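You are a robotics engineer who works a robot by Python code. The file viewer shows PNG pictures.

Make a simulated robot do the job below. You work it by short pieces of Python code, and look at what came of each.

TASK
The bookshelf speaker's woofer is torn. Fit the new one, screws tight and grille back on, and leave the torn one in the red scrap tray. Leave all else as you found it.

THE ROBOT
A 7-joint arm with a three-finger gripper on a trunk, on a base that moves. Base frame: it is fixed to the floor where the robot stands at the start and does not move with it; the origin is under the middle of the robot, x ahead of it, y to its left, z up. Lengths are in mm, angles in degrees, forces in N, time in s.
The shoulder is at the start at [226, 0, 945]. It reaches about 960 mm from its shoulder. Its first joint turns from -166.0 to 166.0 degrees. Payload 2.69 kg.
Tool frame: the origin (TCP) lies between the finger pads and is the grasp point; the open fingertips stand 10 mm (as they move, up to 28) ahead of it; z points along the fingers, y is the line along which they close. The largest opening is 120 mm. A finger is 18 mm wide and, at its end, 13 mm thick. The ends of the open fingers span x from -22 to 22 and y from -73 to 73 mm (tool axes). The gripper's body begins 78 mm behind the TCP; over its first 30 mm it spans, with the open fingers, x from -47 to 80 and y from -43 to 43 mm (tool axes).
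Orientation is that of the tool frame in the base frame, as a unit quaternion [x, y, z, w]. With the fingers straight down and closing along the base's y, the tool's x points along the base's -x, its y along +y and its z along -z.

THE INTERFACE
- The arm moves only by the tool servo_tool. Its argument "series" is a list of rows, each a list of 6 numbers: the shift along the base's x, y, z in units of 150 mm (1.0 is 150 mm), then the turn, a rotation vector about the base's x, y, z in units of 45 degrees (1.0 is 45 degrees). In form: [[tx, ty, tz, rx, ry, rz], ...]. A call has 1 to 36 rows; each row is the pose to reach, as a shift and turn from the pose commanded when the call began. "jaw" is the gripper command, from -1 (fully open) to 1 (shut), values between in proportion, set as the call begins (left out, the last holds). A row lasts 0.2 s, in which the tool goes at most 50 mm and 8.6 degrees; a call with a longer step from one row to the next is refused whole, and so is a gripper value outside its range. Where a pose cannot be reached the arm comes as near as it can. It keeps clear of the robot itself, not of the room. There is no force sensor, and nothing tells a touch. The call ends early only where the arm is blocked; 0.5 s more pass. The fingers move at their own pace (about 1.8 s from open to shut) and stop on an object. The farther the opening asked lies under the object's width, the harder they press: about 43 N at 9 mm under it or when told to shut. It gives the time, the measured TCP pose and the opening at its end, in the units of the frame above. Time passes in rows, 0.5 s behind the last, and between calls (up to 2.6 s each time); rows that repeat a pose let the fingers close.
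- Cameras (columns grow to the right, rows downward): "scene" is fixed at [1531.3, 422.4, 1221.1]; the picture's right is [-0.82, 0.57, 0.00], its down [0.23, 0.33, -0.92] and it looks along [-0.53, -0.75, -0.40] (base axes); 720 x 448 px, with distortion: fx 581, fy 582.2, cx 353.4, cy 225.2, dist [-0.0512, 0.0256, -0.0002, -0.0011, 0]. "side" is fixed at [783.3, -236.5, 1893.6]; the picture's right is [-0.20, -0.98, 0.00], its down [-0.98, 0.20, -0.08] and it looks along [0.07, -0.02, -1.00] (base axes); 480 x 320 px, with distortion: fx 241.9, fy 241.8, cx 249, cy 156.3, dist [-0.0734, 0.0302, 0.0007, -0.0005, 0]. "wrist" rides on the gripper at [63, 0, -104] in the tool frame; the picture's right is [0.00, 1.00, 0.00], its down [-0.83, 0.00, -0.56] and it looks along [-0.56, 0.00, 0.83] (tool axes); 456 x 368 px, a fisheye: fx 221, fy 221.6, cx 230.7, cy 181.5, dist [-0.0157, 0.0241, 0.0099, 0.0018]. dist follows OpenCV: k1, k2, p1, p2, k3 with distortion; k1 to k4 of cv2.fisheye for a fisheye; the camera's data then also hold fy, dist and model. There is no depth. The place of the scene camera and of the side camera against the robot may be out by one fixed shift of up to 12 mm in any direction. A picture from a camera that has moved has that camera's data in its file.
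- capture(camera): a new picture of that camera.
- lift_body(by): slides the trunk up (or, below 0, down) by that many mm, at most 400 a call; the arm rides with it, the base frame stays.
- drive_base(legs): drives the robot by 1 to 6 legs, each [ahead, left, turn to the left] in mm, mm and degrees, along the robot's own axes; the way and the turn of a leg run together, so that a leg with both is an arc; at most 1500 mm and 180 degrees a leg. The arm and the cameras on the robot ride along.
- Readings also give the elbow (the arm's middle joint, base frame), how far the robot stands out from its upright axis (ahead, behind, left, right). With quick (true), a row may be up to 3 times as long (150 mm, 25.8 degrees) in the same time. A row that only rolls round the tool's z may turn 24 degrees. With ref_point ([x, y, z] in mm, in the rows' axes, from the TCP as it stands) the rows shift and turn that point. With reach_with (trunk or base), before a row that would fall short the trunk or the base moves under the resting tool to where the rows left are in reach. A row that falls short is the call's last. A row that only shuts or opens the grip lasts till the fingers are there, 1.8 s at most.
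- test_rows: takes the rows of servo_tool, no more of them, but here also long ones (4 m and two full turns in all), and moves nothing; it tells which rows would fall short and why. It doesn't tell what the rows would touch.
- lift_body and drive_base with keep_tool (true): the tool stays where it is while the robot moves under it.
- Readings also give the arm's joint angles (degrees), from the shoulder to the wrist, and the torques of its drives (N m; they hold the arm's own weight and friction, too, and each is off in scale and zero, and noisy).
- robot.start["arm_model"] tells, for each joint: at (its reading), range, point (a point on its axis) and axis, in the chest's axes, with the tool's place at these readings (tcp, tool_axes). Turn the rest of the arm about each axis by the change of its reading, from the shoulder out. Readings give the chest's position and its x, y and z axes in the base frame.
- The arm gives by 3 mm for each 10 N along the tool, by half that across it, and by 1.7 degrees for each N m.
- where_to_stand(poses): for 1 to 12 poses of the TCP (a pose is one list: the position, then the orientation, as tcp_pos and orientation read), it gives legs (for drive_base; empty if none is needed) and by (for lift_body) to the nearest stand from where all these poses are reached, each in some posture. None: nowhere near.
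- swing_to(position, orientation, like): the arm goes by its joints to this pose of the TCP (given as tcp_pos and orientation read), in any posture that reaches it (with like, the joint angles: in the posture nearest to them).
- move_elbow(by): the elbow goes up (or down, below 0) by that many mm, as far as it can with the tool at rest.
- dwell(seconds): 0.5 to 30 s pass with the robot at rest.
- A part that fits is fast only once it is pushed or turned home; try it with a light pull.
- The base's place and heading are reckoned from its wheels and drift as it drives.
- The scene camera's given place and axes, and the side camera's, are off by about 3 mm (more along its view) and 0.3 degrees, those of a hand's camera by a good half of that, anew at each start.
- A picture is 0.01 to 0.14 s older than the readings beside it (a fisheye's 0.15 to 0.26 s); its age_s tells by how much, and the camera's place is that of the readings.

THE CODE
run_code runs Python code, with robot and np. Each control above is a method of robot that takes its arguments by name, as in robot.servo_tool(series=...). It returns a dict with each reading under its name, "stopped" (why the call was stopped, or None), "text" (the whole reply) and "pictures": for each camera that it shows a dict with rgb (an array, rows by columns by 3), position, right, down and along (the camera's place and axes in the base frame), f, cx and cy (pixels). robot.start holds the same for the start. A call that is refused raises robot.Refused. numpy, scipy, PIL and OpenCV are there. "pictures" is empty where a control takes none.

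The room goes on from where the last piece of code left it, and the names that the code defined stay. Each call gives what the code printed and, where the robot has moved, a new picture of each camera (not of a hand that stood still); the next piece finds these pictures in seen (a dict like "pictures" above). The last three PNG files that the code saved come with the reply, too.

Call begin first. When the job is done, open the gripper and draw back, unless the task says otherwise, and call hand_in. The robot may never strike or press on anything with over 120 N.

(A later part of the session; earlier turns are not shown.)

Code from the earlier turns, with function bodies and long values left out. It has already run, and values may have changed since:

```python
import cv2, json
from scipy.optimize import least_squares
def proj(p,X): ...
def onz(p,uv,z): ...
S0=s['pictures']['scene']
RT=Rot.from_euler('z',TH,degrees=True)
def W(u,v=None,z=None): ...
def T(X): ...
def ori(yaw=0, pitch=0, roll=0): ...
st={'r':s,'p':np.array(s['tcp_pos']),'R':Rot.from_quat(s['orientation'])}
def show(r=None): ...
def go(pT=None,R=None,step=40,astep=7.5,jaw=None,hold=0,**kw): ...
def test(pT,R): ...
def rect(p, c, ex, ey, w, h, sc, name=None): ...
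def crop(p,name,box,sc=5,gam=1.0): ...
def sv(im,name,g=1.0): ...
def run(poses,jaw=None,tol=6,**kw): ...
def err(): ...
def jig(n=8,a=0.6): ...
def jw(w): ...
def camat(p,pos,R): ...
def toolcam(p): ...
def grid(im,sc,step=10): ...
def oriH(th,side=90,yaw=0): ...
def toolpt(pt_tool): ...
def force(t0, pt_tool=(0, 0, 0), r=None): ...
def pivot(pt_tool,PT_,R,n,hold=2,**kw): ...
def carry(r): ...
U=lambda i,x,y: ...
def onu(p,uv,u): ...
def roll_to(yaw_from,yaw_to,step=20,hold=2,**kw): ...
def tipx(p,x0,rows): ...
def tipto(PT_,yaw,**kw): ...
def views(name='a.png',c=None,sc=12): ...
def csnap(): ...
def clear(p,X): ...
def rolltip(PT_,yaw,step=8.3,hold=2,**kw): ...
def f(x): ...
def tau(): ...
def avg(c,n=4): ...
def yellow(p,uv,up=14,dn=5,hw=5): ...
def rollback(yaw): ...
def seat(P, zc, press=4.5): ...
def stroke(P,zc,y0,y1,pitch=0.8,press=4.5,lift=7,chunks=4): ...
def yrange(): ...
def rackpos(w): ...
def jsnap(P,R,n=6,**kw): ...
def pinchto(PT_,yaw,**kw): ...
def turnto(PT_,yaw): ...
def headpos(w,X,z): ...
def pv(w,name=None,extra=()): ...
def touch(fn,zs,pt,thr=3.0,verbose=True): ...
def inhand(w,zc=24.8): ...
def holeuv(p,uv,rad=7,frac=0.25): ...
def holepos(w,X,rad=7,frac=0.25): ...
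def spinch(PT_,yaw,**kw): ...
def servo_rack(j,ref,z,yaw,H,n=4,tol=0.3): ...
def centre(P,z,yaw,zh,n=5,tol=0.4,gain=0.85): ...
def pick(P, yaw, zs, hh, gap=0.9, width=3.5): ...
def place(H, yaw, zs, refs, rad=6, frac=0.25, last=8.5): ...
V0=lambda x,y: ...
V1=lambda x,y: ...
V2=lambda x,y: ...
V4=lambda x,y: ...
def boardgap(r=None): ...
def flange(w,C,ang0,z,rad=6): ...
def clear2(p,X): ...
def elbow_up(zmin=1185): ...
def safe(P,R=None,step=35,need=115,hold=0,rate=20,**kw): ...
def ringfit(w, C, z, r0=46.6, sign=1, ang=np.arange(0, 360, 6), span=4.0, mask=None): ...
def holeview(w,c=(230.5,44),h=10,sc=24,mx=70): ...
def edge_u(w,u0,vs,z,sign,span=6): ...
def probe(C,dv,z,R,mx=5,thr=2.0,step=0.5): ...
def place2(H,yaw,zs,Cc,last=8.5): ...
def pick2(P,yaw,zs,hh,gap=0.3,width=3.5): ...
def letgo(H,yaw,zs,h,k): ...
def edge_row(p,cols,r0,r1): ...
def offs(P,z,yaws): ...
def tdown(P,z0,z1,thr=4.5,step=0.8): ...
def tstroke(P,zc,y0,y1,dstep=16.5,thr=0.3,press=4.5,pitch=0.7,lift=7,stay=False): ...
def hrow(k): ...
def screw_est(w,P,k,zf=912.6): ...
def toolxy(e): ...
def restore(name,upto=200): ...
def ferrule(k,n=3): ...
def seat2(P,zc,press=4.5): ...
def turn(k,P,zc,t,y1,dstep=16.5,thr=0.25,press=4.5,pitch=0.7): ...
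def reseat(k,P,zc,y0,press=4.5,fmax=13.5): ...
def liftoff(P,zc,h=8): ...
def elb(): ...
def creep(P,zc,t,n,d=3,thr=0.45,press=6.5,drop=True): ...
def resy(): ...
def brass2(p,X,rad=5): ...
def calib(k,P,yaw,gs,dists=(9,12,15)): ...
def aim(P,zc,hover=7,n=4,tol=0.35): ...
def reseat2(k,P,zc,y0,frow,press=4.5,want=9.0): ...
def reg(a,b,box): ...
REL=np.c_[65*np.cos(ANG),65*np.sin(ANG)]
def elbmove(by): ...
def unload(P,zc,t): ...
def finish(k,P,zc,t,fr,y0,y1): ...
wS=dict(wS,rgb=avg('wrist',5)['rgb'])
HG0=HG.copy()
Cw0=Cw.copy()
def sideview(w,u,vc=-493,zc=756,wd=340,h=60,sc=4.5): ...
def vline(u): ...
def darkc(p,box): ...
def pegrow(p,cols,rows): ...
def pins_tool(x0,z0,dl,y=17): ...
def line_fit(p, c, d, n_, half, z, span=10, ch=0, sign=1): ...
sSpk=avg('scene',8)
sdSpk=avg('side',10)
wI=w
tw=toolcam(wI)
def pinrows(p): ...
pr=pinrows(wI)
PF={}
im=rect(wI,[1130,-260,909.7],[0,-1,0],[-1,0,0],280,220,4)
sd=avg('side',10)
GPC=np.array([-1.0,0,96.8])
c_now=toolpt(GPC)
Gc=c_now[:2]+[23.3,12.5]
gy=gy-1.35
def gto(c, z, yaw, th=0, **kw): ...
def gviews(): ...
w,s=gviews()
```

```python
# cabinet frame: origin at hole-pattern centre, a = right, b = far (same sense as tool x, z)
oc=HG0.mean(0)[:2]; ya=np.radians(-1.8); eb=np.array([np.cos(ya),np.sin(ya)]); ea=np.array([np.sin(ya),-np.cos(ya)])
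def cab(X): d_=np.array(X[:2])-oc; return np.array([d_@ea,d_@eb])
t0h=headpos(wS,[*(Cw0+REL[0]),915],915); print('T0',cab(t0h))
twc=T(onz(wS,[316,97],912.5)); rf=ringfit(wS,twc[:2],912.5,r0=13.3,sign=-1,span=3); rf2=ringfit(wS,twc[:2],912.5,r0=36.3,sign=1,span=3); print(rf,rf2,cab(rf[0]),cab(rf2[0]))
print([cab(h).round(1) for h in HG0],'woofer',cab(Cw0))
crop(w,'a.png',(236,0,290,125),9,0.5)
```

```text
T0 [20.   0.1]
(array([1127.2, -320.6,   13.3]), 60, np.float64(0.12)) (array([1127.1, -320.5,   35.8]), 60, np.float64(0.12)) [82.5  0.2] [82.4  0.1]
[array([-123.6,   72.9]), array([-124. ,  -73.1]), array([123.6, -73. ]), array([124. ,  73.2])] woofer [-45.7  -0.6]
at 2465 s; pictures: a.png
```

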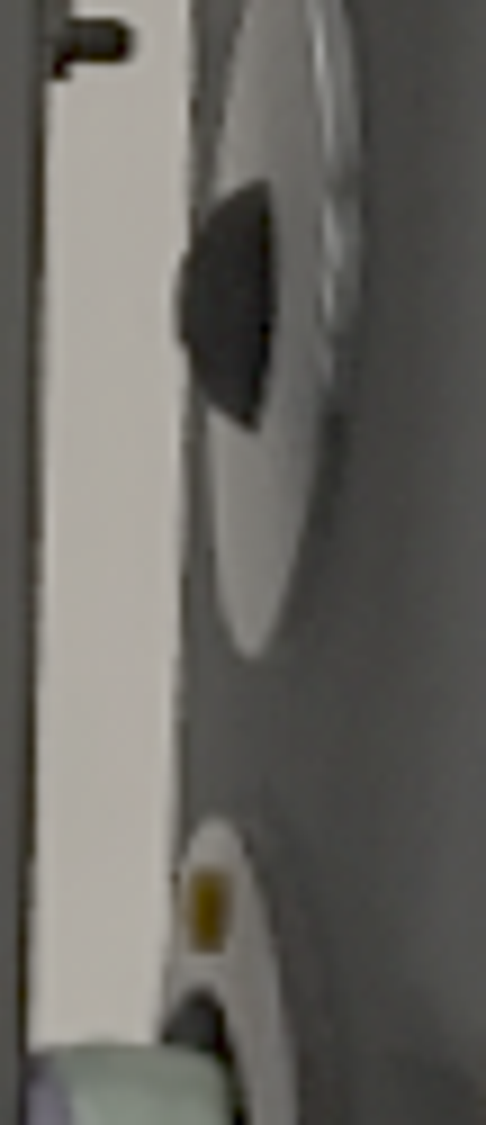

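```python
def wcent(p,box,dark=True,frac=0.25,bgp=None):
    x0,y0,x1,y1=box; g=p['rgb'][y0:y1,x0:x1].astype(float).mean(2); bg=np.median(g) if bgp is None else np.percentile(g,bgp)
    ww=np.clip(bg*(1-frac)-g,0,None); Y,X=np.mgrid[y0:y1,x0:x1]; return np.array([(ww*X).sum(),(ww*Y).sum()])/ww.sum()
def domerow(p,c0,r0):
    # middle of the dome's chord, a few columns in from its base
    out=[]
    for c in range(int(c0)-4,int(c0)-1):
        g=p['rgb'][int(r0)-20:int(r0)+21,c].astype(float).mean(1); lo=np.median(g[16:25]); a=np.clip((np.r_[np.full(20,g[:4].mean()),np.full(21,g[-4:].mean())]-g)/(np.r_[np.full(20,g[:4].mean()),np.full(21,g[-4:].mean())]-lo),0,1); a=np.clip((a-0.25)/0.5,0,1)
        out.append(int(r0)-20+(a*np.arange(41)).sum()/a.sum())
    return np.array(out)
CH=np.array([[-123.8,73],[-123.8,-73],[123.8,-73],[123.8,73]])
def cab2tool(L,h,x):
    c,s_=np.cos(np.radians(x[2])),np.sin(np.radians(x[2])); L=np.array(L,float)
    return np.array([x[0]+c*L[0]-s_*L[1],x[3]-h,x[1]+s_*L[0]+c*L[1]])
def inhand_x(dl): return PF[0]+(PF[2]-PF[0])*dl/2
SHOLE=[T(onz(sSpk,wcent(sSpk,bx,frac=0.15),914.7)) for bx in ((252,165,262,172),(333,157,343,164))]
def gsolve(w,dome,t0r,nl,spin,dl0=1.5,dlw=1.0):
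    tw=toolcam(w)
    def res(x):
        r=[(proj(tw,W(cab2tool([82.45,0.15],5,x)))[1]-dome)/0.25,(proj(tw,W(cab2tool([20,0],4.6,x)))[1]-t0r)/0.4]
        if nl is not None: r+=list((proj(tw,W(cab2tool(CH[1],0,x)))-nl)/[0.4,0.4])
        pins=pins_tool(*inhand_x(x[4]),x[4],20.8)
        for i in (0,1):
            d=pins[i]-cab2tool(CH[i],0,x); dT=T(oriH(0,90,-3).apply(d)); e=proj(sSpk,W(SHOLE[i]+dT))-spin[i]; r+=[e[0]/0.2,e[1]/0.7]
        r.append((x[4]-dl0)/dlw)
        return r
    o=least_squares(res,[0,96,0,30,1.5]); x=o.x; pins=pins_tool(*inhand_x(x[4]),x[4],20.8)
    print('cabinet in tool',x[:4].round(2).tolist(),'in-hand turn',x[4].round(2),'res',np.round(o.fun,1).tolist())
    miss=np.array([cab2tool(CH[i],0,x)-pins[i] for i in range(4)]); print('hole minus pin (right, down, far):',miss.round(1).tolist())
    return miss.mean(0),x[2]-x[4],x
print(domerow(w,264.5,33.5),brass2(toolcam(w),T(W(onz(toolcam(w),[258.6,100.6],0)*0+0))*0+0) if False else '',wcent(w,(260,263,265,272),frac=0.1,bgp=70))
print(SHOLE,[proj(sSpk,W(h)) for h in SHOLE])
def pintip(s,c0,r0):
    # column of the pin just above its tip, and the row of the tip
    g=s['rgb'].astype(float).mean(2); r0=int(round(r0)); c0=int(round(c0)); pr=g[r0-3:r0,c0-4:c0+5].mean(0); bg=np.linspace(pr[:2].mean(),pr[-2:].mean(),9); ww=np.clip(1-pr/bg-0.05,0,None); c=c0-4+(ww*np.arange(9)).sum()/ww.sum()
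    pc=g[r0-3:r0+4,int(round(c))]; lo,hi=pc[:2].mean(),pc[-2:].mean(); r=r0-3.5+np.clip((hi-pc)/(hi-lo),0,1).sum()
    return np.array([c,r])
sp=[pintip(s,253.6,163),pintip(s,335.5,154.5)]; print(sp)
m,dy,x=gsolve(w,33.5,100.6,np.array([262,268.6]),sp); print(m,dy)
```

```text
[33.3 33.7 33.7]  [261.8 268.6]
[array([1202.4,  -94.9,  914.7]), array([1057.5,  -98.7,  914.7])] [array([258.2, 169.7]), array([339. , 161.2])]
[array([253.6, 163. ]), array([335.6, 154.8])]
cabinet in tool [-3.23, 94.86, 2.63, 32.08] in-hand turn 0.46 res [0.1, -0.2, 0.5, 0.7, 0.1, 0.2, 0.5, 1.4, -1.0]
hole minus pin (right, down, far): [[-3.2, 11.3, -6.7], [2.3, 11.3, -6.5], [2.1, 11.3, 2.9], [-3.5, 11.3, 2.7]]
[-0.6 11.3 -1.9] 2.1731172260580798
at 2465 s; pictures: none, as the robot has not moved
```

```python
huv=[wcent(sSpk,bx,frac=0.15,bgp=70) for bx in ((252,166,262,171),(333,158,343,163))]; print(huv,[wcent(s,bx,frac=0.15,bgp=70) for bx in ((252,166,262,171),(333,158,343,163))])
sv(np.hstack([crop(sSpk,None,(246,160,270,176),24,0.6),crop(sSpk,None,(326,152,350,168),24,0.6)]),'a.png')
SHOLE=[T(onz(sSpk,u,914.7)) for u in huv]; print(SHOLE,np.linalg.norm(SHOLE[0]-SHOLE[1]))
m,dy,x=gsolve(w,33.6,100.6,np.array([261.8,268.6]),sp); print(m,dy)
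```

```text
[array([256.8, 168.2]), array([338.3, 160.6])] [array([257.5, 167.2]), array([336.7, 160.3])]
[array([1203.2, -104.2,  914.7]), array([1057.6, -102.7,  914.7])] 145.63575242295946
cabinet in tool [-3.34, 94.73, 2.32, 31.58] in-hand turn 1.16 res [-0.3, 0.2, -0.5, 0.4, -0.5, -1.7, 0.8, 0.1, -0.3]
hole minus pin (right, down, far): [[-3.3, 10.8, -4.6], [-0.3, 10.8, -4.5], [-0.5, 10.8, 0.5], [-3.5, 10.8, 0.4]]
[-1.9 10.8 -2.1] 1.1600454169663554
at 2465 s; pictures: a.png
```

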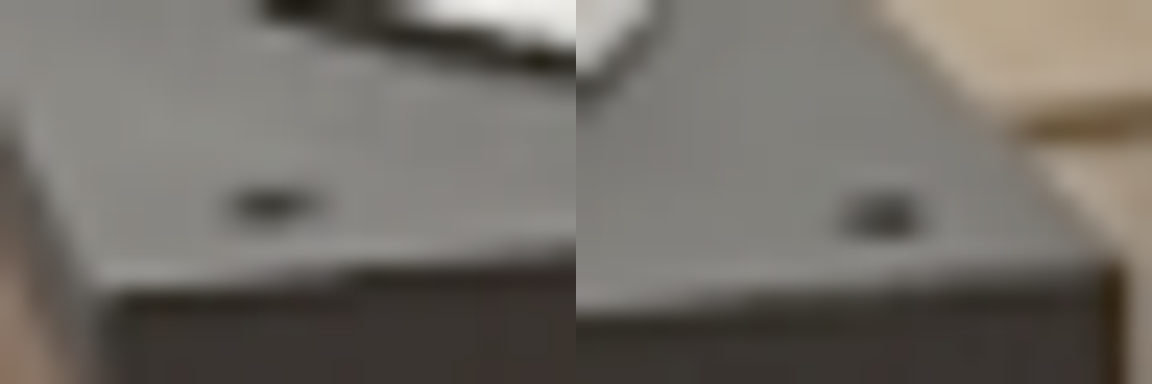

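```python
sd=avg('side',12)
sv(np.vstack([grid(rect(sSpk,[1130,-228,914.7],[0,-1,0],[-1,0,0],320,220,2.5),2.5,20),grid(rect(s,[1130,-228,951.5],[0,-1,0],[-1,0,0],320,220,2.5),2.5,20)]),'a.png',0.6)
sv(np.vstack([grid(rect(sdSpk,[1137.5,-232.75,910],[0,-1,0],[-1,0,0],320,220,2.5),2.5,20),grid(rect(sd,[1137.5,-232.75,947],[0,-1,0],[-1,0,0],320,220,2.5),2.5,20)]),'b.png',0.7)
def edgefit(p,c,z,vs,span=8,feat='rb'):
    im=p['rgb'].astype(np.float32); g=im[...,0]-im[...,2] if feat=='rb' else im.mean(2); out=[]
    for v in vs:
        tt=np.arange(-span,span+.01,0.25); uv=proj(p,W(np.c_[c+tt,np.full(len(tt),v),np.full(len(tt),z)])).astype(np.float32)
        pr=cv2.remap(g,uv[None,:,0],uv[None,:,1],cv2.INTER_LINEAR)[0]; lo,hi=pr[:10].mean(),pr[-10:].mean()
        if abs(hi-lo)<10: continue
        out.append([v,c+span-np.clip((pr-lo)/(hi-lo),0,1).sum()*0.25+0.125])
    out=np.array(out); vm=-230
    o=least_squares(lambda k:k[0]+k[1]*(out[:,0]-vm)-out[:,1],[c,0],loss='cauchy',f_scale=0.4)
    return 'u %.2f yaw %.2f n %d sd %.2f'%(o.x[0],-np.degrees(np.arctan(o.x[1])),len(out),np.median(np.abs(o.fun)))
vs=np.arange(-350,-105,3.)
print('side cabinet far',edgefit(sdSpk,1225,910,vs,10,'g'),'near',edgefit(sdSpk,1046,910,vs,10,'g'))
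print('side grille  far',edgefit(sd,1222,947,vs,10,'rb'),'near',edgefit(sd,1055,947,np.r_[vs[:25],vs[-25:]],9,'g'))
```

```text
side cabinet far u 1225.13 yaw -0.57 n 82 sd 0.20 near u 1044.24 yaw -0.69 n 72 sd 0.44
side grille  far u 1222.57 yaw -1.09 n 82 sd 0.14 near u 1054.41 yaw -1.67 n 50 sd 0.23
at 2465 s; pictures: a.png, b.png
```

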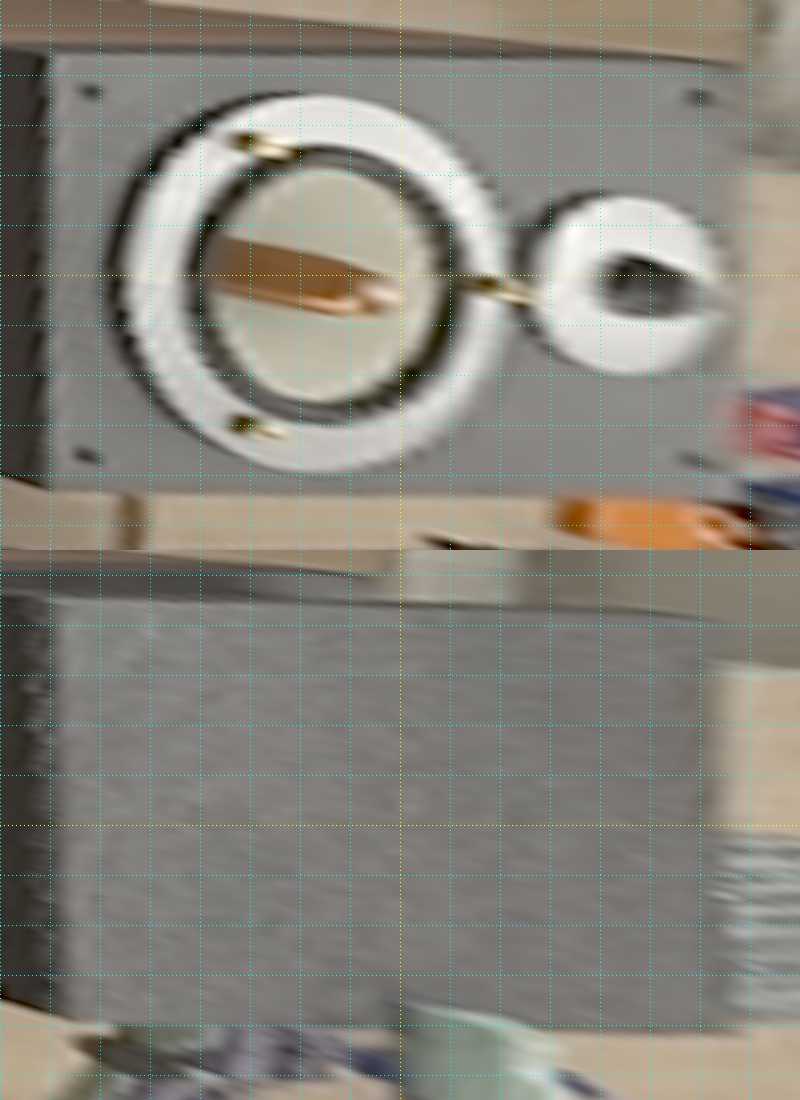

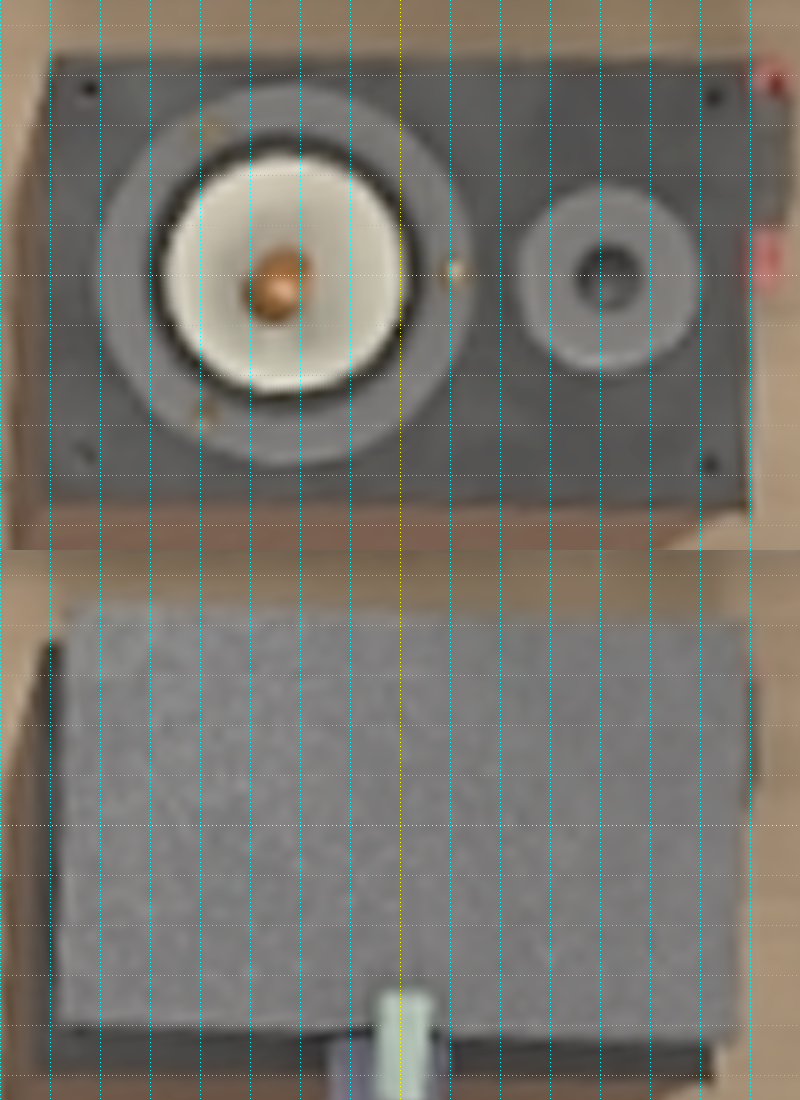

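```python
def gapply(Gc,gy,m,dy):
    dT=T(oriH(0,90,gy).apply([m[0],0,m[2]])); return Gc+dT[:2],gy+dy
Gc,gy=gapply(Gc,gy,m,1.0); print(Gc,gy)
gz=937.5
gto(Gc,gz,gy,step=3,hold=3); print(err())
def gmeas(gz,dl0=1.1,guess=None):
    w,s=gviews(); tw=toolcam(w); xg=[-1.6,96.8,1.1,31.6-(943-gz)] if guess is None else guess
    d0=proj(tw,W(cab2tool([82.45,0.15],3,xg))); dr=domerow(w,d0[0],d0[1]); 
    t0=proj(tw,W(cab2tool([20,0],4.6,xg))); im=w['rgb'].astype(float); x0,y0=int(round(t0[0])),int(round(t0[1])); yy=((im[...,0]+im[...,1])/2-im[...,2])[y0-10:y0+11,x0-2:x0+3].mean(1); yy=np.clip(yy-np.median(np.r_[yy[:3],yy[-3:]])-2,0,None); t0r=y0-10+(yy*np.arange(21)).sum()/yy.sum()
    n0=proj(tw,W(cab2tool(CH[1],0,xg))); x0=int(round(n0[0])); print('near-left hole guess',n0); print(w['rgb'][260:273,x0-4:x0+5].mean(2).round(0).astype(int).T)
    print('dome',dr,'T0',t0r,'pins',pinrows(w))
    return w,s,dr.mean(),t0r
w,s,dr,t0r=gmeas(gz)
```

```text
[1125.6 -238.2] -2.655804882081522
(array([ 0.5,  0.1, -0.4]), array([-0.1, -0.1, -0.3]))
near-left hole guess [255.8 265.1]
[[123 121 122 125 121 121 121 121 122 121 123 122 121]
 [ 90  93  96  95 100 103 107 114 114 118 124 127 126]
 [ 29  40  55  55  61  67  73  82  79  81  84  88  93]
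 [ 34  35  35  32  30  29  29  30  29  32  35  44  52]
 [ 38  37  33  25  22  16  10   9  22  32  39  42  40]
 [ 37  37  36  35  35  35  34  37  38  39  40  41  39]
 [ 37  37  38  38  39  40  40  41  39  37  36  32  29]
 [ 37  36  35  35  35  33  32  32  31  30  30  27  23]
 [ 34  32  31  29  29  27  27  26  27  26  27  26  22]]
dome [31.  31.3 30.8] T0 97.3045751633987 pins (np.float64(4.111379162185586), np.float64(265.2501567608132))
at 2466 s; pictures: scene, wrist, side, a.png, b.png
```

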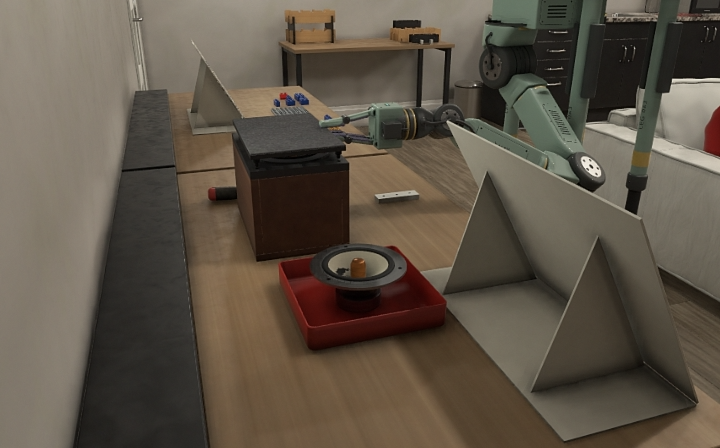

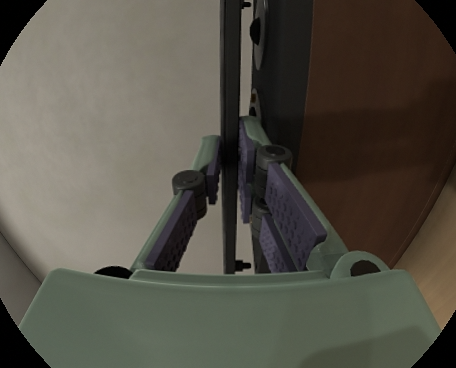

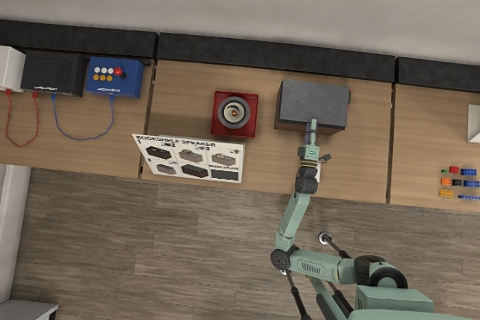

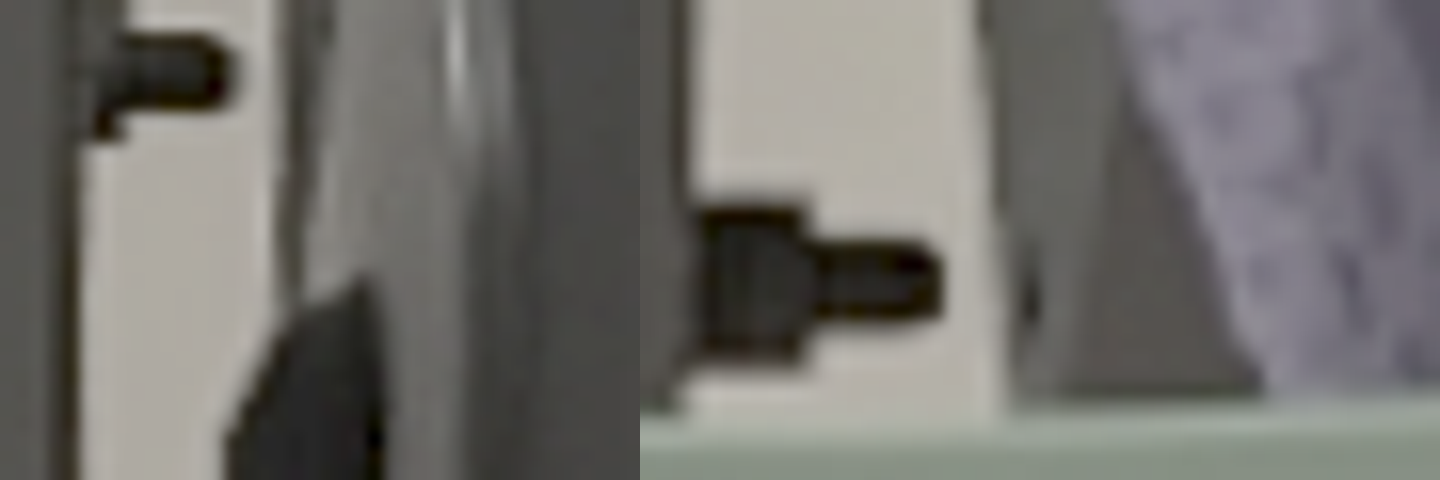

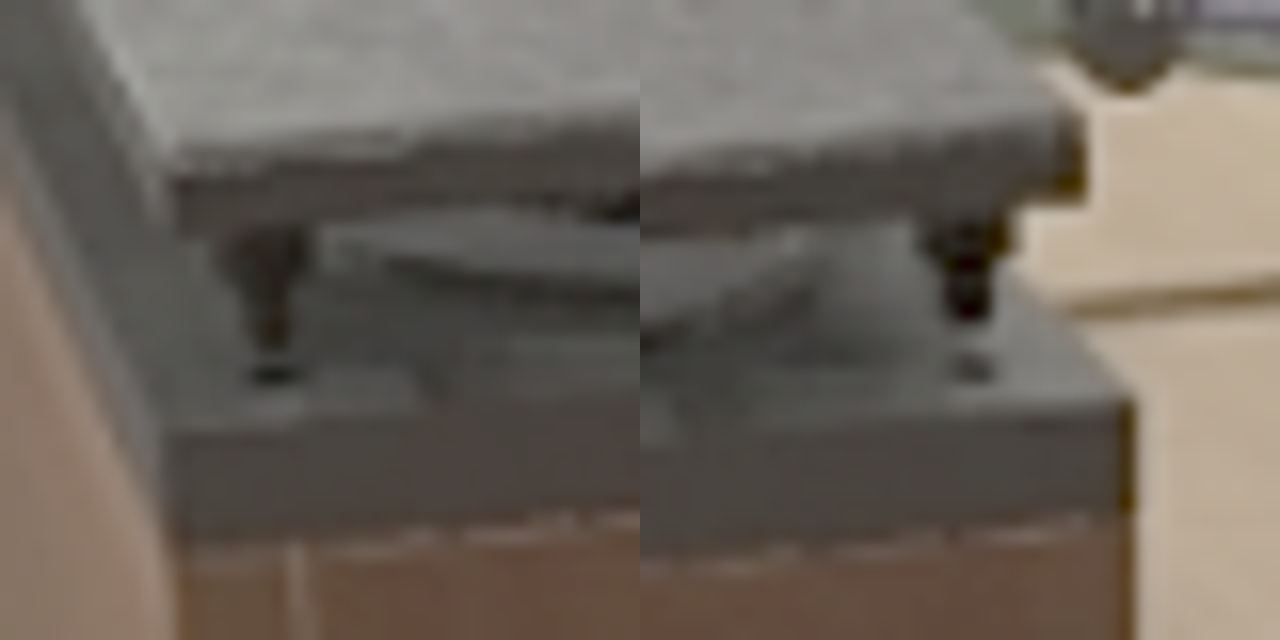

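```python
sp=[pintip(s,256.4,166.3),pintip(s,338,157.6)]; print(sp)
m,dy,x=gsolve(w,dr,t0r,np.array([256.0,265.8]),sp,dl0=1.1,dlw=0.3); print(m,dy)
def gedge(s):
    # rows of the grille's left top edge near the far and near corner (scene picture)
    g=s['rgb'].astype(float).mean(2); out=[]
    for c0,r0,r1 in ((256,148,166),(334,140,158)):
        pr=g[r0:r1,c0-3:c0+4].mean(1); d_=-np.diff(pr); i=int(np.argmax(d_)); ww=np.clip(d_[max(i-1,0):i+2],0,None); out.append(round(float(r0+(ww*(np.arange(max(i-1,0),i+2)[:len(ww)]+.5)).sum()/ww.sum()),2))
    return out
print(gedge(s),'seated at start',gedge(S0))
```

```text
[array([256.4, 167.2]), array([337.8, 157.5])]
cabinet in tool [-1.18, 96.42, 1.48, 25.83] in-hand turn 1.32 res [-0.8, 1.5, -0.7, -0.6, -1.0, -2.7, 0.9, 0.6, 0.7]
hole minus pin (right, down, far): [[-0.2, 5.0, -0.7], [0.2, 5.0, -0.7], [0.2, 5.0, -0.1], [-0.2, 5.0, -0.1]]
[-0.   5.  -0.4] 0.15593043546626673
[153.34, 145.69] seated at start [159.79, 152.63]
at 2466 s; pictures: none, as the robot has not moved
```

```python
Gc,gy=gapply(Gc,gy,m,0.1)
gto(Gc,937,gy,hold=2); gto(Gc,936.3,gy,hold=2); t0=tau()
for gz in np.arange(935.5,929.4,-0.75):
    gto(Gc,gz,gy,hold=2); F=force(t0,(0,15,97)); s=avg('scene',3); w=csnap(); print(round(gz,2),F,'dtau',(tau()-t0)[4:].round(2),gedge(s),'dome',domerow(w,255+(gz-930)*0.8+2,31).mean().round(1),err()[0])
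    if F[2]<-5: break
w,s=gviews()
```

```text
935.5 [-1.1 -0.1 -0.1] dtau [-0.  -0.   0.1] [153.98, 146.48] dome 30.5 [ 0.3 -0.8  0.2]
934.75 [ 1.1  0.  -0.1] dtau [0. 0. 0.] [154.52, 146.65] dome 31.1 [ 1.2 -0.9 -0. ]
934.0 [2.5 0.2 0.4] dtau [ 0.1 -0.2  0.1] [154.8, 146.93] dome 29.2 [ 0.9 -0.2  0.5]
933.25 [0.6 0.2 0.1] dtau [ 0.  -0.   0.1] [155.25, 147.46] dome 30.5 [ 1.1 -0.1  0.9]
932.5 [2.3 0.3 0.3] dtau [ 0.1 -0.2  0.1] [155.47, 147.49] dome 28.3 [ 2.3 -0.2 -0.7]
931.75 [-0.2 -0.2 -0.7] dtau [-0.1  0.2  0. ] [156.34, 148.49] dome 30.4 [ 0.7 -0.6  0. ]
931.0 [ 2.8 -0.5  0.6] dtau [-0.1 -0.4  0.1] [157.0, 149.33] dome 29.4 [0.2 0.1 0.9]
930.25 [-2.7  0.1 -2. ] dtau [-0.1  0.7 -0.1] [156.99, 149.38] dome 29.7 [ 0.1  0.2 -0.5]
929.5 [-0.8 -0.1 -4. ] dtau [-0.2  1.2 -0.1] [156.71, 149.32] dome 30.4 [-0.1  0.3  0. ]
at 2474 s; pictures: scene, wrist, side, a.png, b.png
```

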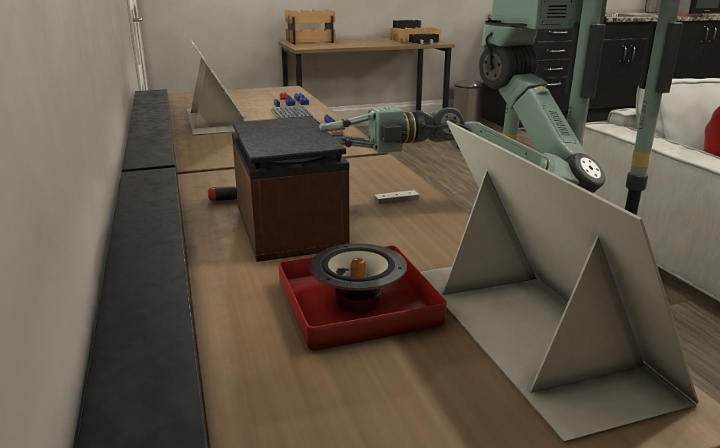

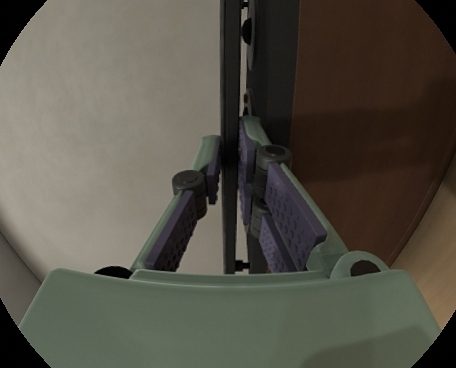

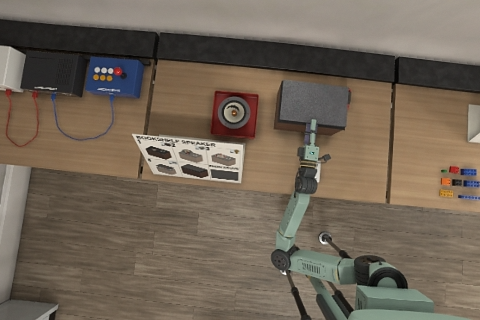

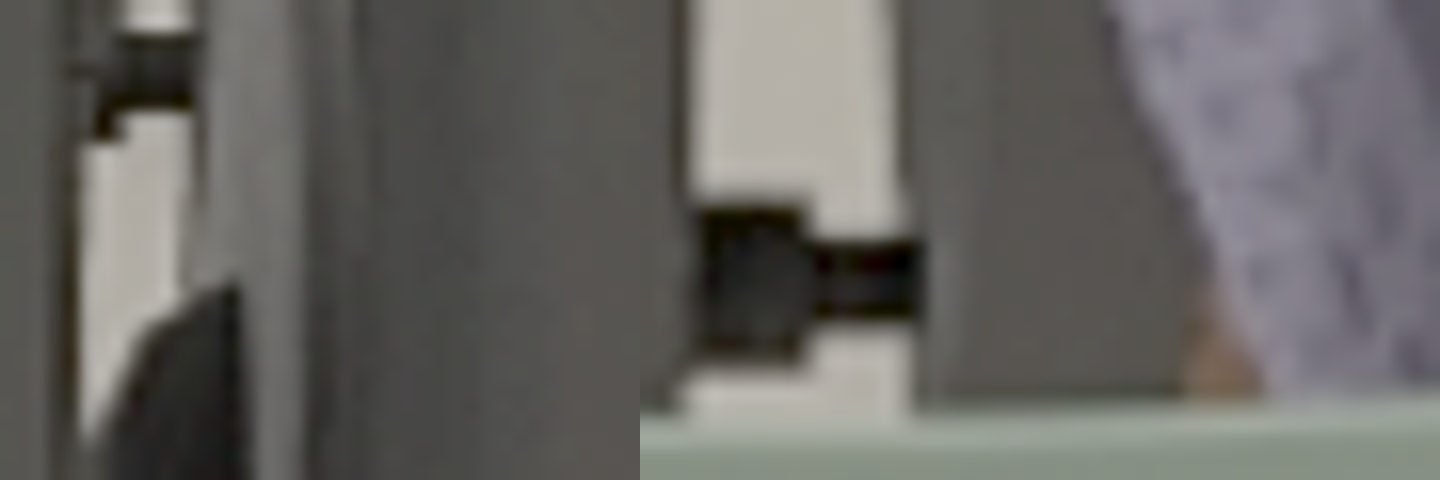

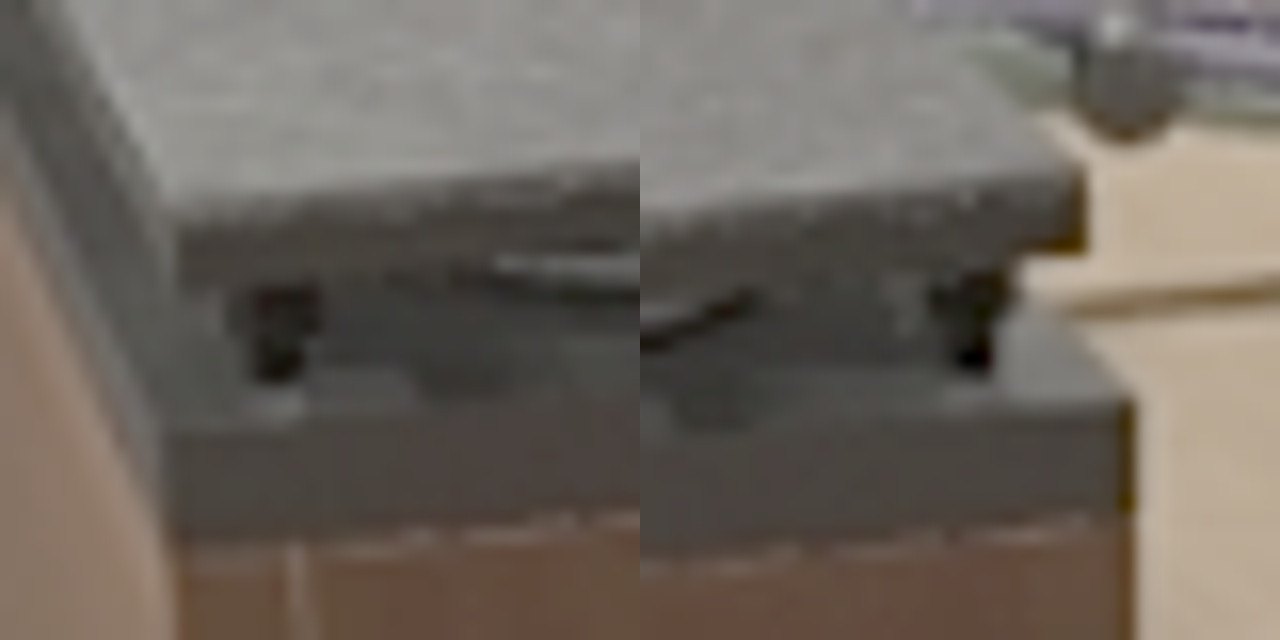

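```python
gto(Gc,930.9,gy,hold=2); print(force(t0,(0,18,20)),(tau()-t0)[4:].round(2),gedge(avg('scene',3)))
FP=(0,18,20); Fp=toolpt(FP)
for th in (0.4,0.8,1.2,1.6):
    pivot(FP,Fp,oriH(th,90,gy),1,hold=3); s=avg('scene',3); print(th,force(t0,(0,15,170)),(tau()-t0)[4:].round(2),gedge(s),err())
    if force(t0,(0,15,170))[2]<-3: break
w,s=gviews()
```

```text
[ 0.9  0.4 -0.2] [0. 0. 0.] [157.5, 149.44]
0.4 [0.4 0.3 0.2] [ 0.1 -0.1  0. ] [157.44, 149.24] (array([ 0.1, -0. ,  0.5]), array([-0.1, -0.1, -0.5]))
0.8 [0.9 0.4 0.1] [ 0.1 -0.   0. ] [158.35, 149.3] (array([ 0.2, -0.1,  0.2]), array([ 0.1,  0.1, -0.6]))
1.2 [1.7 0.2 0.1] [ 0.  -0.1  0.1] [158.36, 149.21] (array([ 0.2, -0. ,  0.4]), array([ 0.1, -0.1, -0.6]))
1.6 [ 0.1  0.5 -0.1] [0.1 0.1 0. ] [158.92, 148.91] (array([ 1.4, -1. ,  0.4]), array([ 0.1,  0.2, -0.5]))
at 2478 s; pictures: scene, wrist, side, a.png, b.png
```

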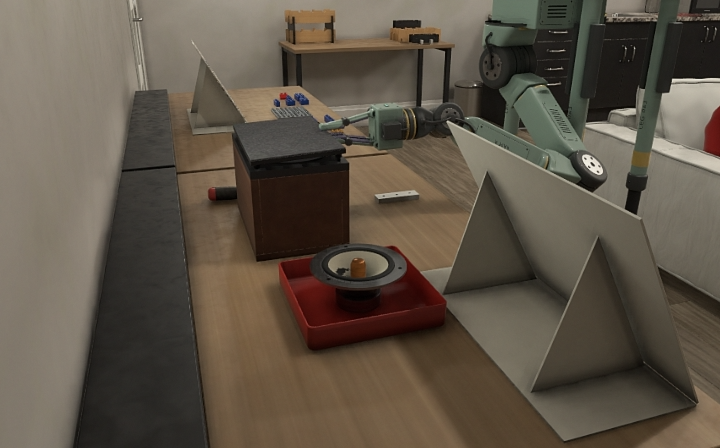

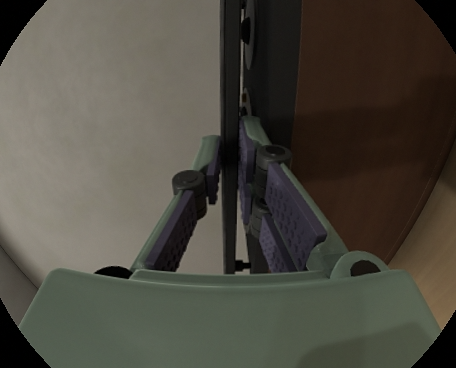

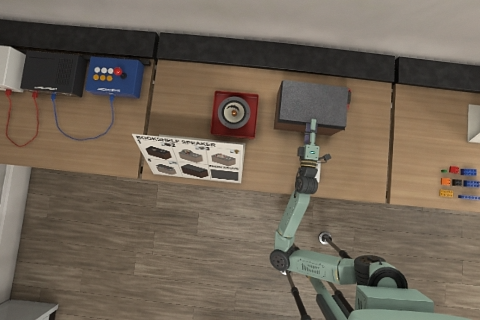

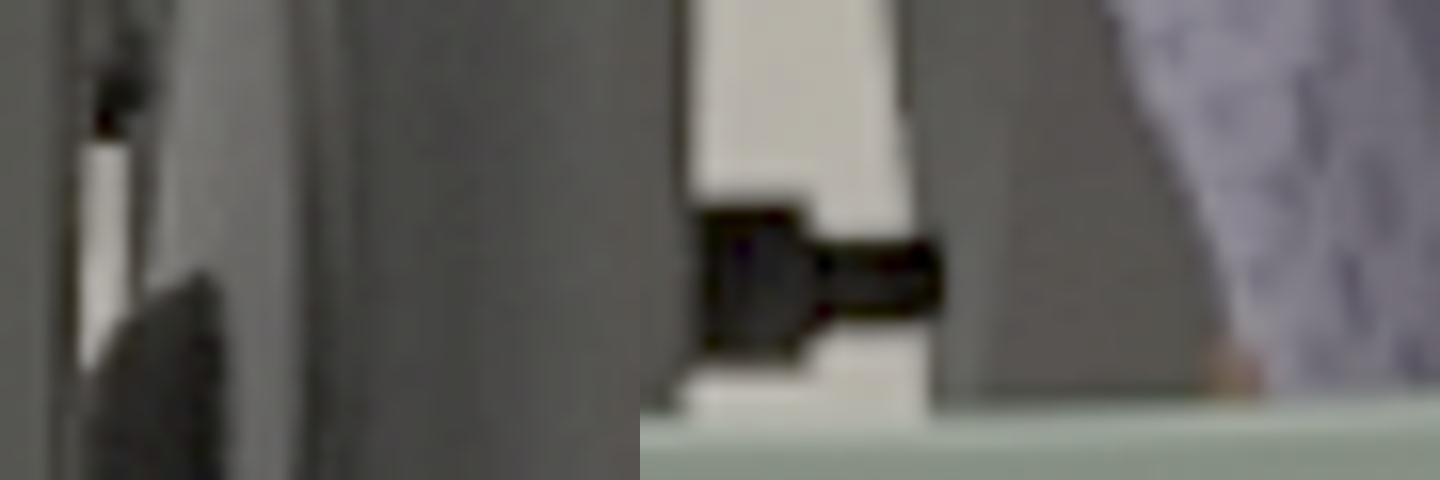

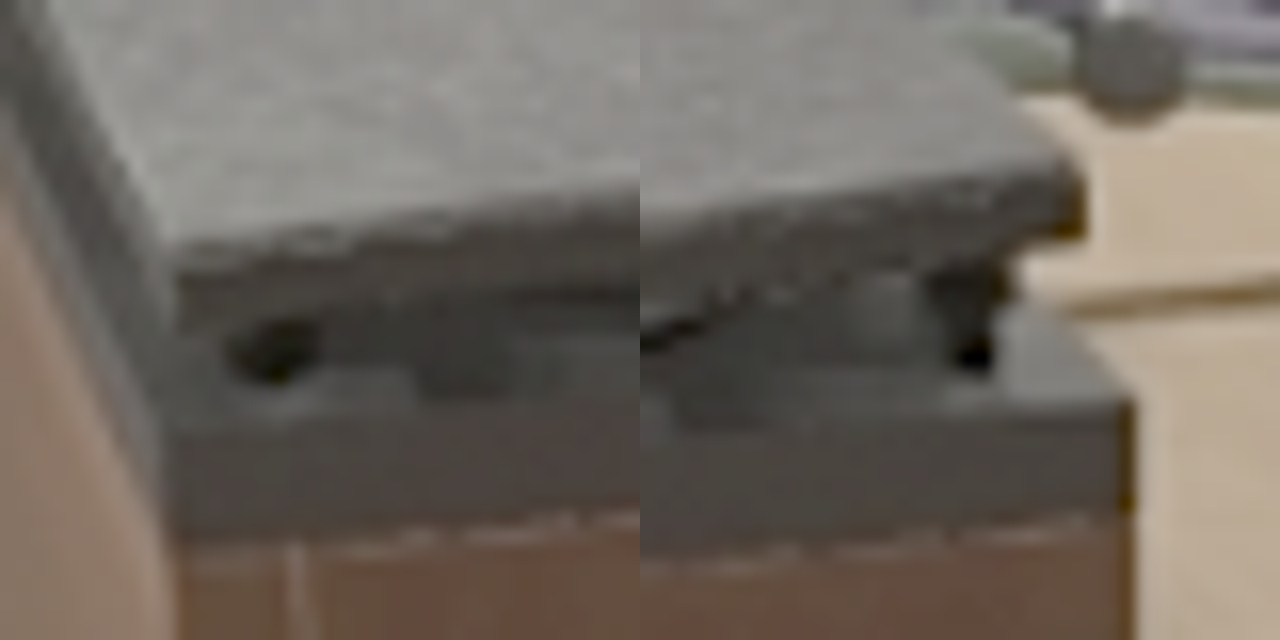

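```python
Rt=oriH(1.6,90,gy); p=T(st['p'])
go(p+[0,0,-0.7],Rt,hold=2); print(force(t0,FP),gedge(avg('scene',3))); p=T(st['p'])
run([(W(p),Rt),(W(p+[0,0,1.2]),Rt),(W(p+[0,0,2.3]),Rt),(W(p+[0,0,2.3]),Rt),(W(p+[0,0,2.3]),Rt)],jaw=jw(15.5)); show(); print(force(t0,FP),gedge(avg('scene',3)))
p=T(st['p']); back=-np.array([np.cos(np.radians(gy)),np.sin(np.radians(gy)),0])
for d_ in (2,4,6,8,10,12,14,16,19,24,40):
    go(p+back*d_,Rt,step=2 if d_<30 else 6,hold=1); print(d_,force(t0,FP),gedge(avg('scene',2)))
w,s=gviews()
```

```text
[ 0.4  0.8 -1.7] [159.46, 149.47]
t 2480.6 T [1028.5 -233.9  933.5] ypr [ 86.9   0.1 -88.3] grip 15.4 stopped None
   q [-101.9, 53.4, 81.1, 124.7, 139.9, 29.7, 70.5] tau [0.39, 17.15, -7.24, 4.09, 0.17, -2.05, -0.08] elbowT [ 467.6 -173.8  795.1]
[-0.   0.8 -2.4] [159.82, 149.67]
2 [ 0.5  0.5 -1.1] [159.81, 149.8]
4 [ 0.   0.6 -1.2] [159.79, 149.86]
6 [ 0.5  0.3 -0.7] [159.85, 149.91]
8 [-0.6  0.1 -0.8] [159.84, 149.99]
10 [ 0.8  0.9 -0.6] [159.85, 150.32]
12 [ 1.2  1.1 -1.5] [159.83, 150.28]
14 [ 0.7  0.  -1.6] [159.87, 152.9]
16 [ 0.7 -0.  -1.6] [159.87, 152.91]
19 [-1.   0.5 -1.8] [159.88, 152.92]
24 [ 0.6  0.2 -2.1] [159.86, 152.9]
40 [ 1.6  0.2 -1.7] [159.88, 152.91]
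at 2488 s; pictures: scene, wrist, side, a.png, b.png
```

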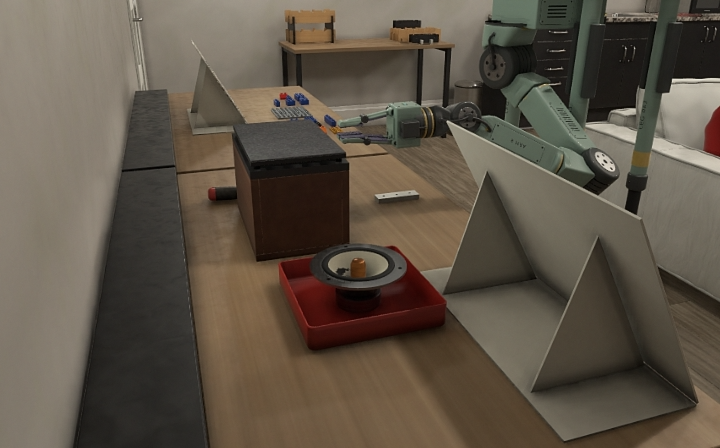

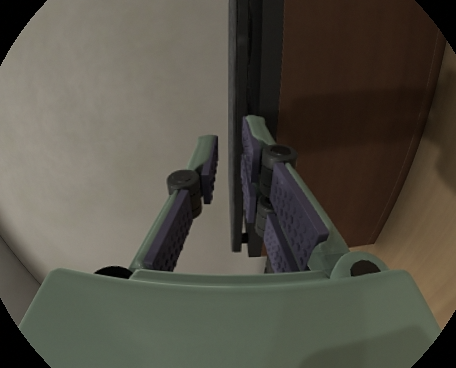

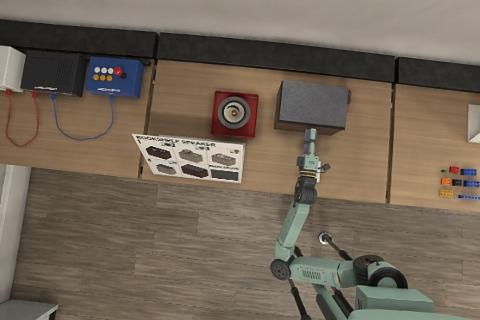

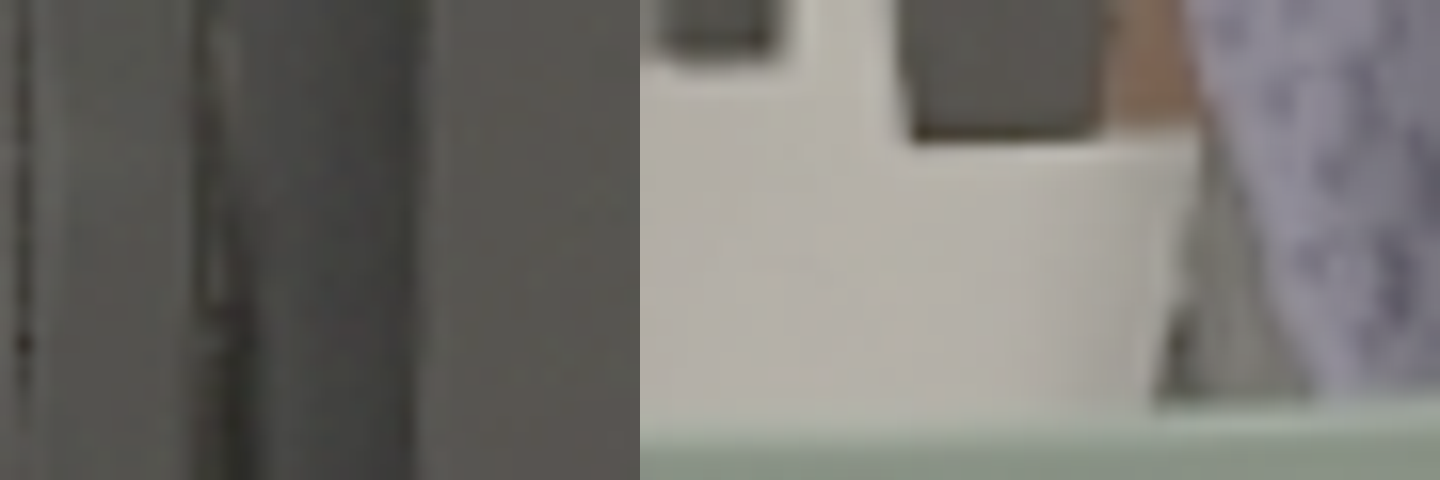

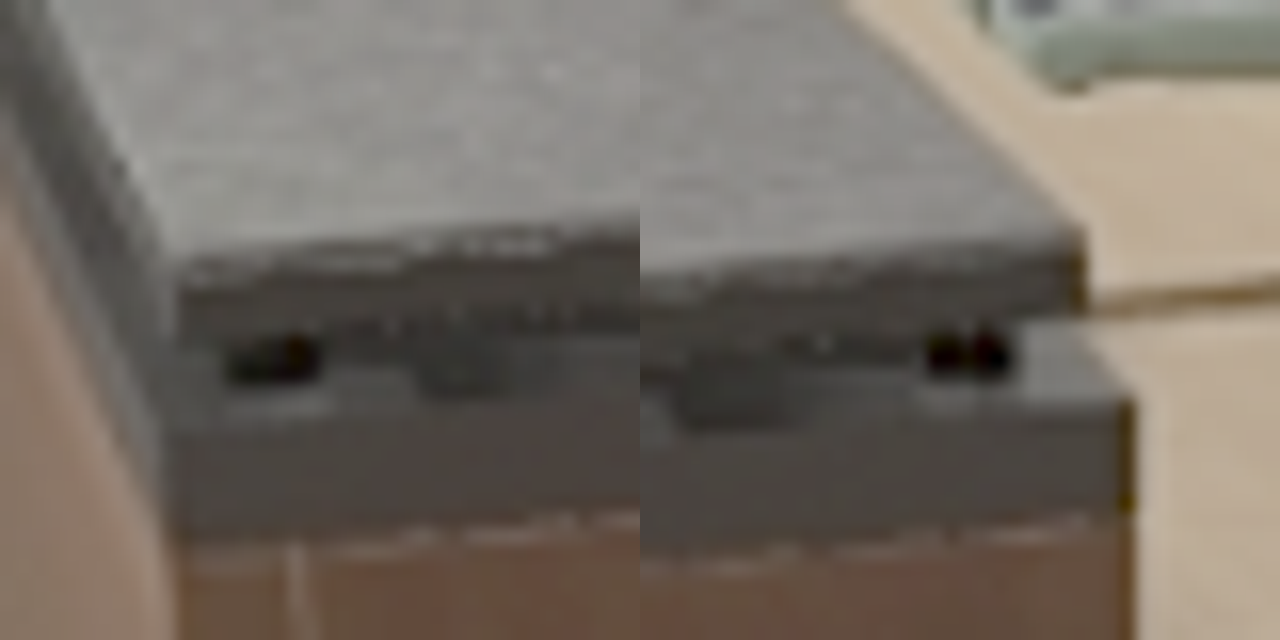

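```python
sG=s
go([985,-232,1010],Rt,step=15); 
for th,P_ in ((45,[1000,-240,1020]),(90,[1040,-260,1020])):
    print(test(P_,oriH(th,90,gy))); go(P_,oriH(th,90,gy),step=25,jaw=1.0); show(); print(boardgap())
elbmove(80); carry(robot.lift_body(by=20))
carry(robot.drive_base(legs=[[110,70,0]])); print(boardgap())
Rv=ori(90+gy,0)
for h in HG0: print(test([h[0],h[1],955],Rv))
```

```text
every row is in reach
t 2490.9 T [ 999.9 -240.7 1020.1] ypr [ 87.   -0.1 -44.7] grip 0.0 stopped None
   q [-90.9, 95.8, 65.7, 113.1, 92.0, 68.4, 65.9] tau [0.05, 20.27, -8.94, -2.37, 0.45, -1.49, -0.11] elbowT [ 519.7 -109.9 1054.1]
[403, 324, 280]
every row is in reach
t 2492.5 T [1040.4 -260.9 1019.7] ypr [87.3 -0.3  0.4] grip 0.0 stopped None
   q [-57.2, 111.7, 80.8, 66.6, 72.7, 106.7, 78.5] tau [0.47, 29.16, -7.21, -2.83, -0.02, -0.01, -0.07] elbowT [ 701.1 -207.6 1143.6]
[357, 332, 318]
elbow 80 tool moved [-0.1 -0.  -0.7]
t 2494.3 T [1041.5 -260.8 1037.9] ypr [87.3 -0.2  0.1] grip 0.0 stopped None
   q [-57.2, 123.7, 99.4, 66.8, 55.3, 95.5, 83.7] tau [0.89, 28.34, -6.52, -5.83, -0.17, 0.22, 0.0] elbowT [ 683.3 -232.3 1219.1]
base [ 265.1 -469.5] -17.9 chest z 1025.0 [-603.0, 10.0]
t 2496.0 T [1152.6 -191.6 1038.9] ypr [87.3 -0.2  0.1] grip 0.0 stopped None
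   q [-57.2, 123.7, 99.4, 66.8, 55.3, 95.5, 83.7] tau [0.57, 27.56, -6.16, -5.4, -0.04, 0.04, -0.09] elbowT [ 796.8 -167.7 1221.1]
base [ 376.6 -396.1] -17.6 chest z 1024.5 [-602.0, 11.0]
[320, 310, 325]
every row is in reach
every row is in reach
every row is in reach
every row is in reach
at 2496 s; pictures: scene, wrist, side
```

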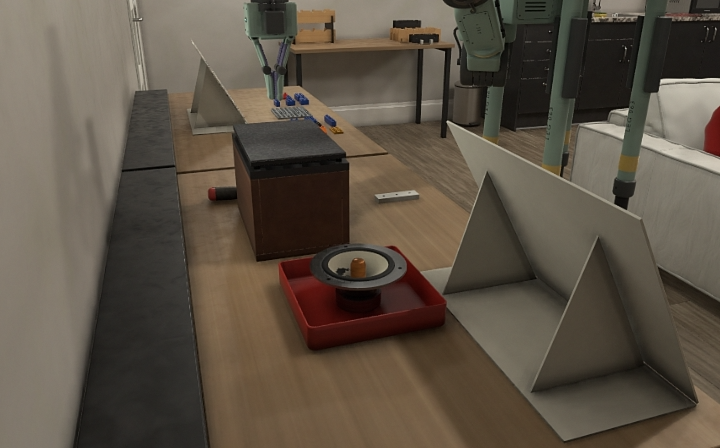

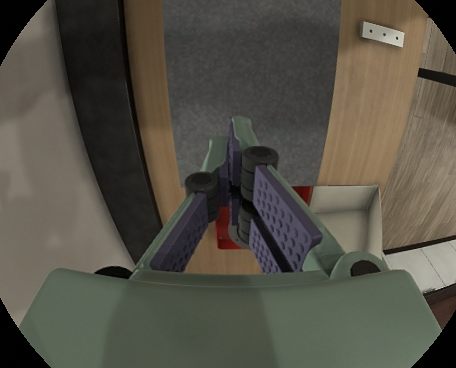

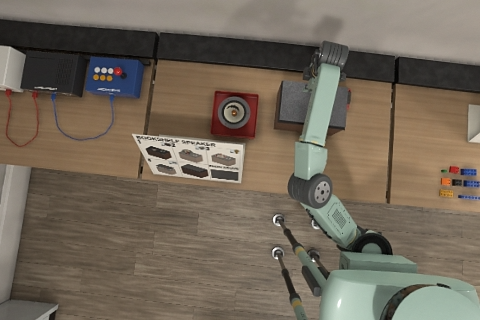

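```python
jig(6); w=camat(avg('wrist',4),st['p'],st['R'])
vs=np.arange(-290,-150,4.); print('far',edgefit(w,1210,927.5,vs,12,'g')); print('near',edgefit(w,1044,927.5,vs,12,'rb'))
im=rect(w,[1128,-200,927.5],[-1,0,0],[0,1,0],240,260,3); sv(grid(im,3,20),'a.png',0.7)
```

```text
resync [ 0.4 -1.2 -2.3] [0. 0. 0.]
far u 1210.00 yaw -3.15 n 13 sd 0.60
near u 1045.17 yaw -2.00 n 35 sd 0.19
at 2500 s; pictures: scene, wrist, side, a.png
```

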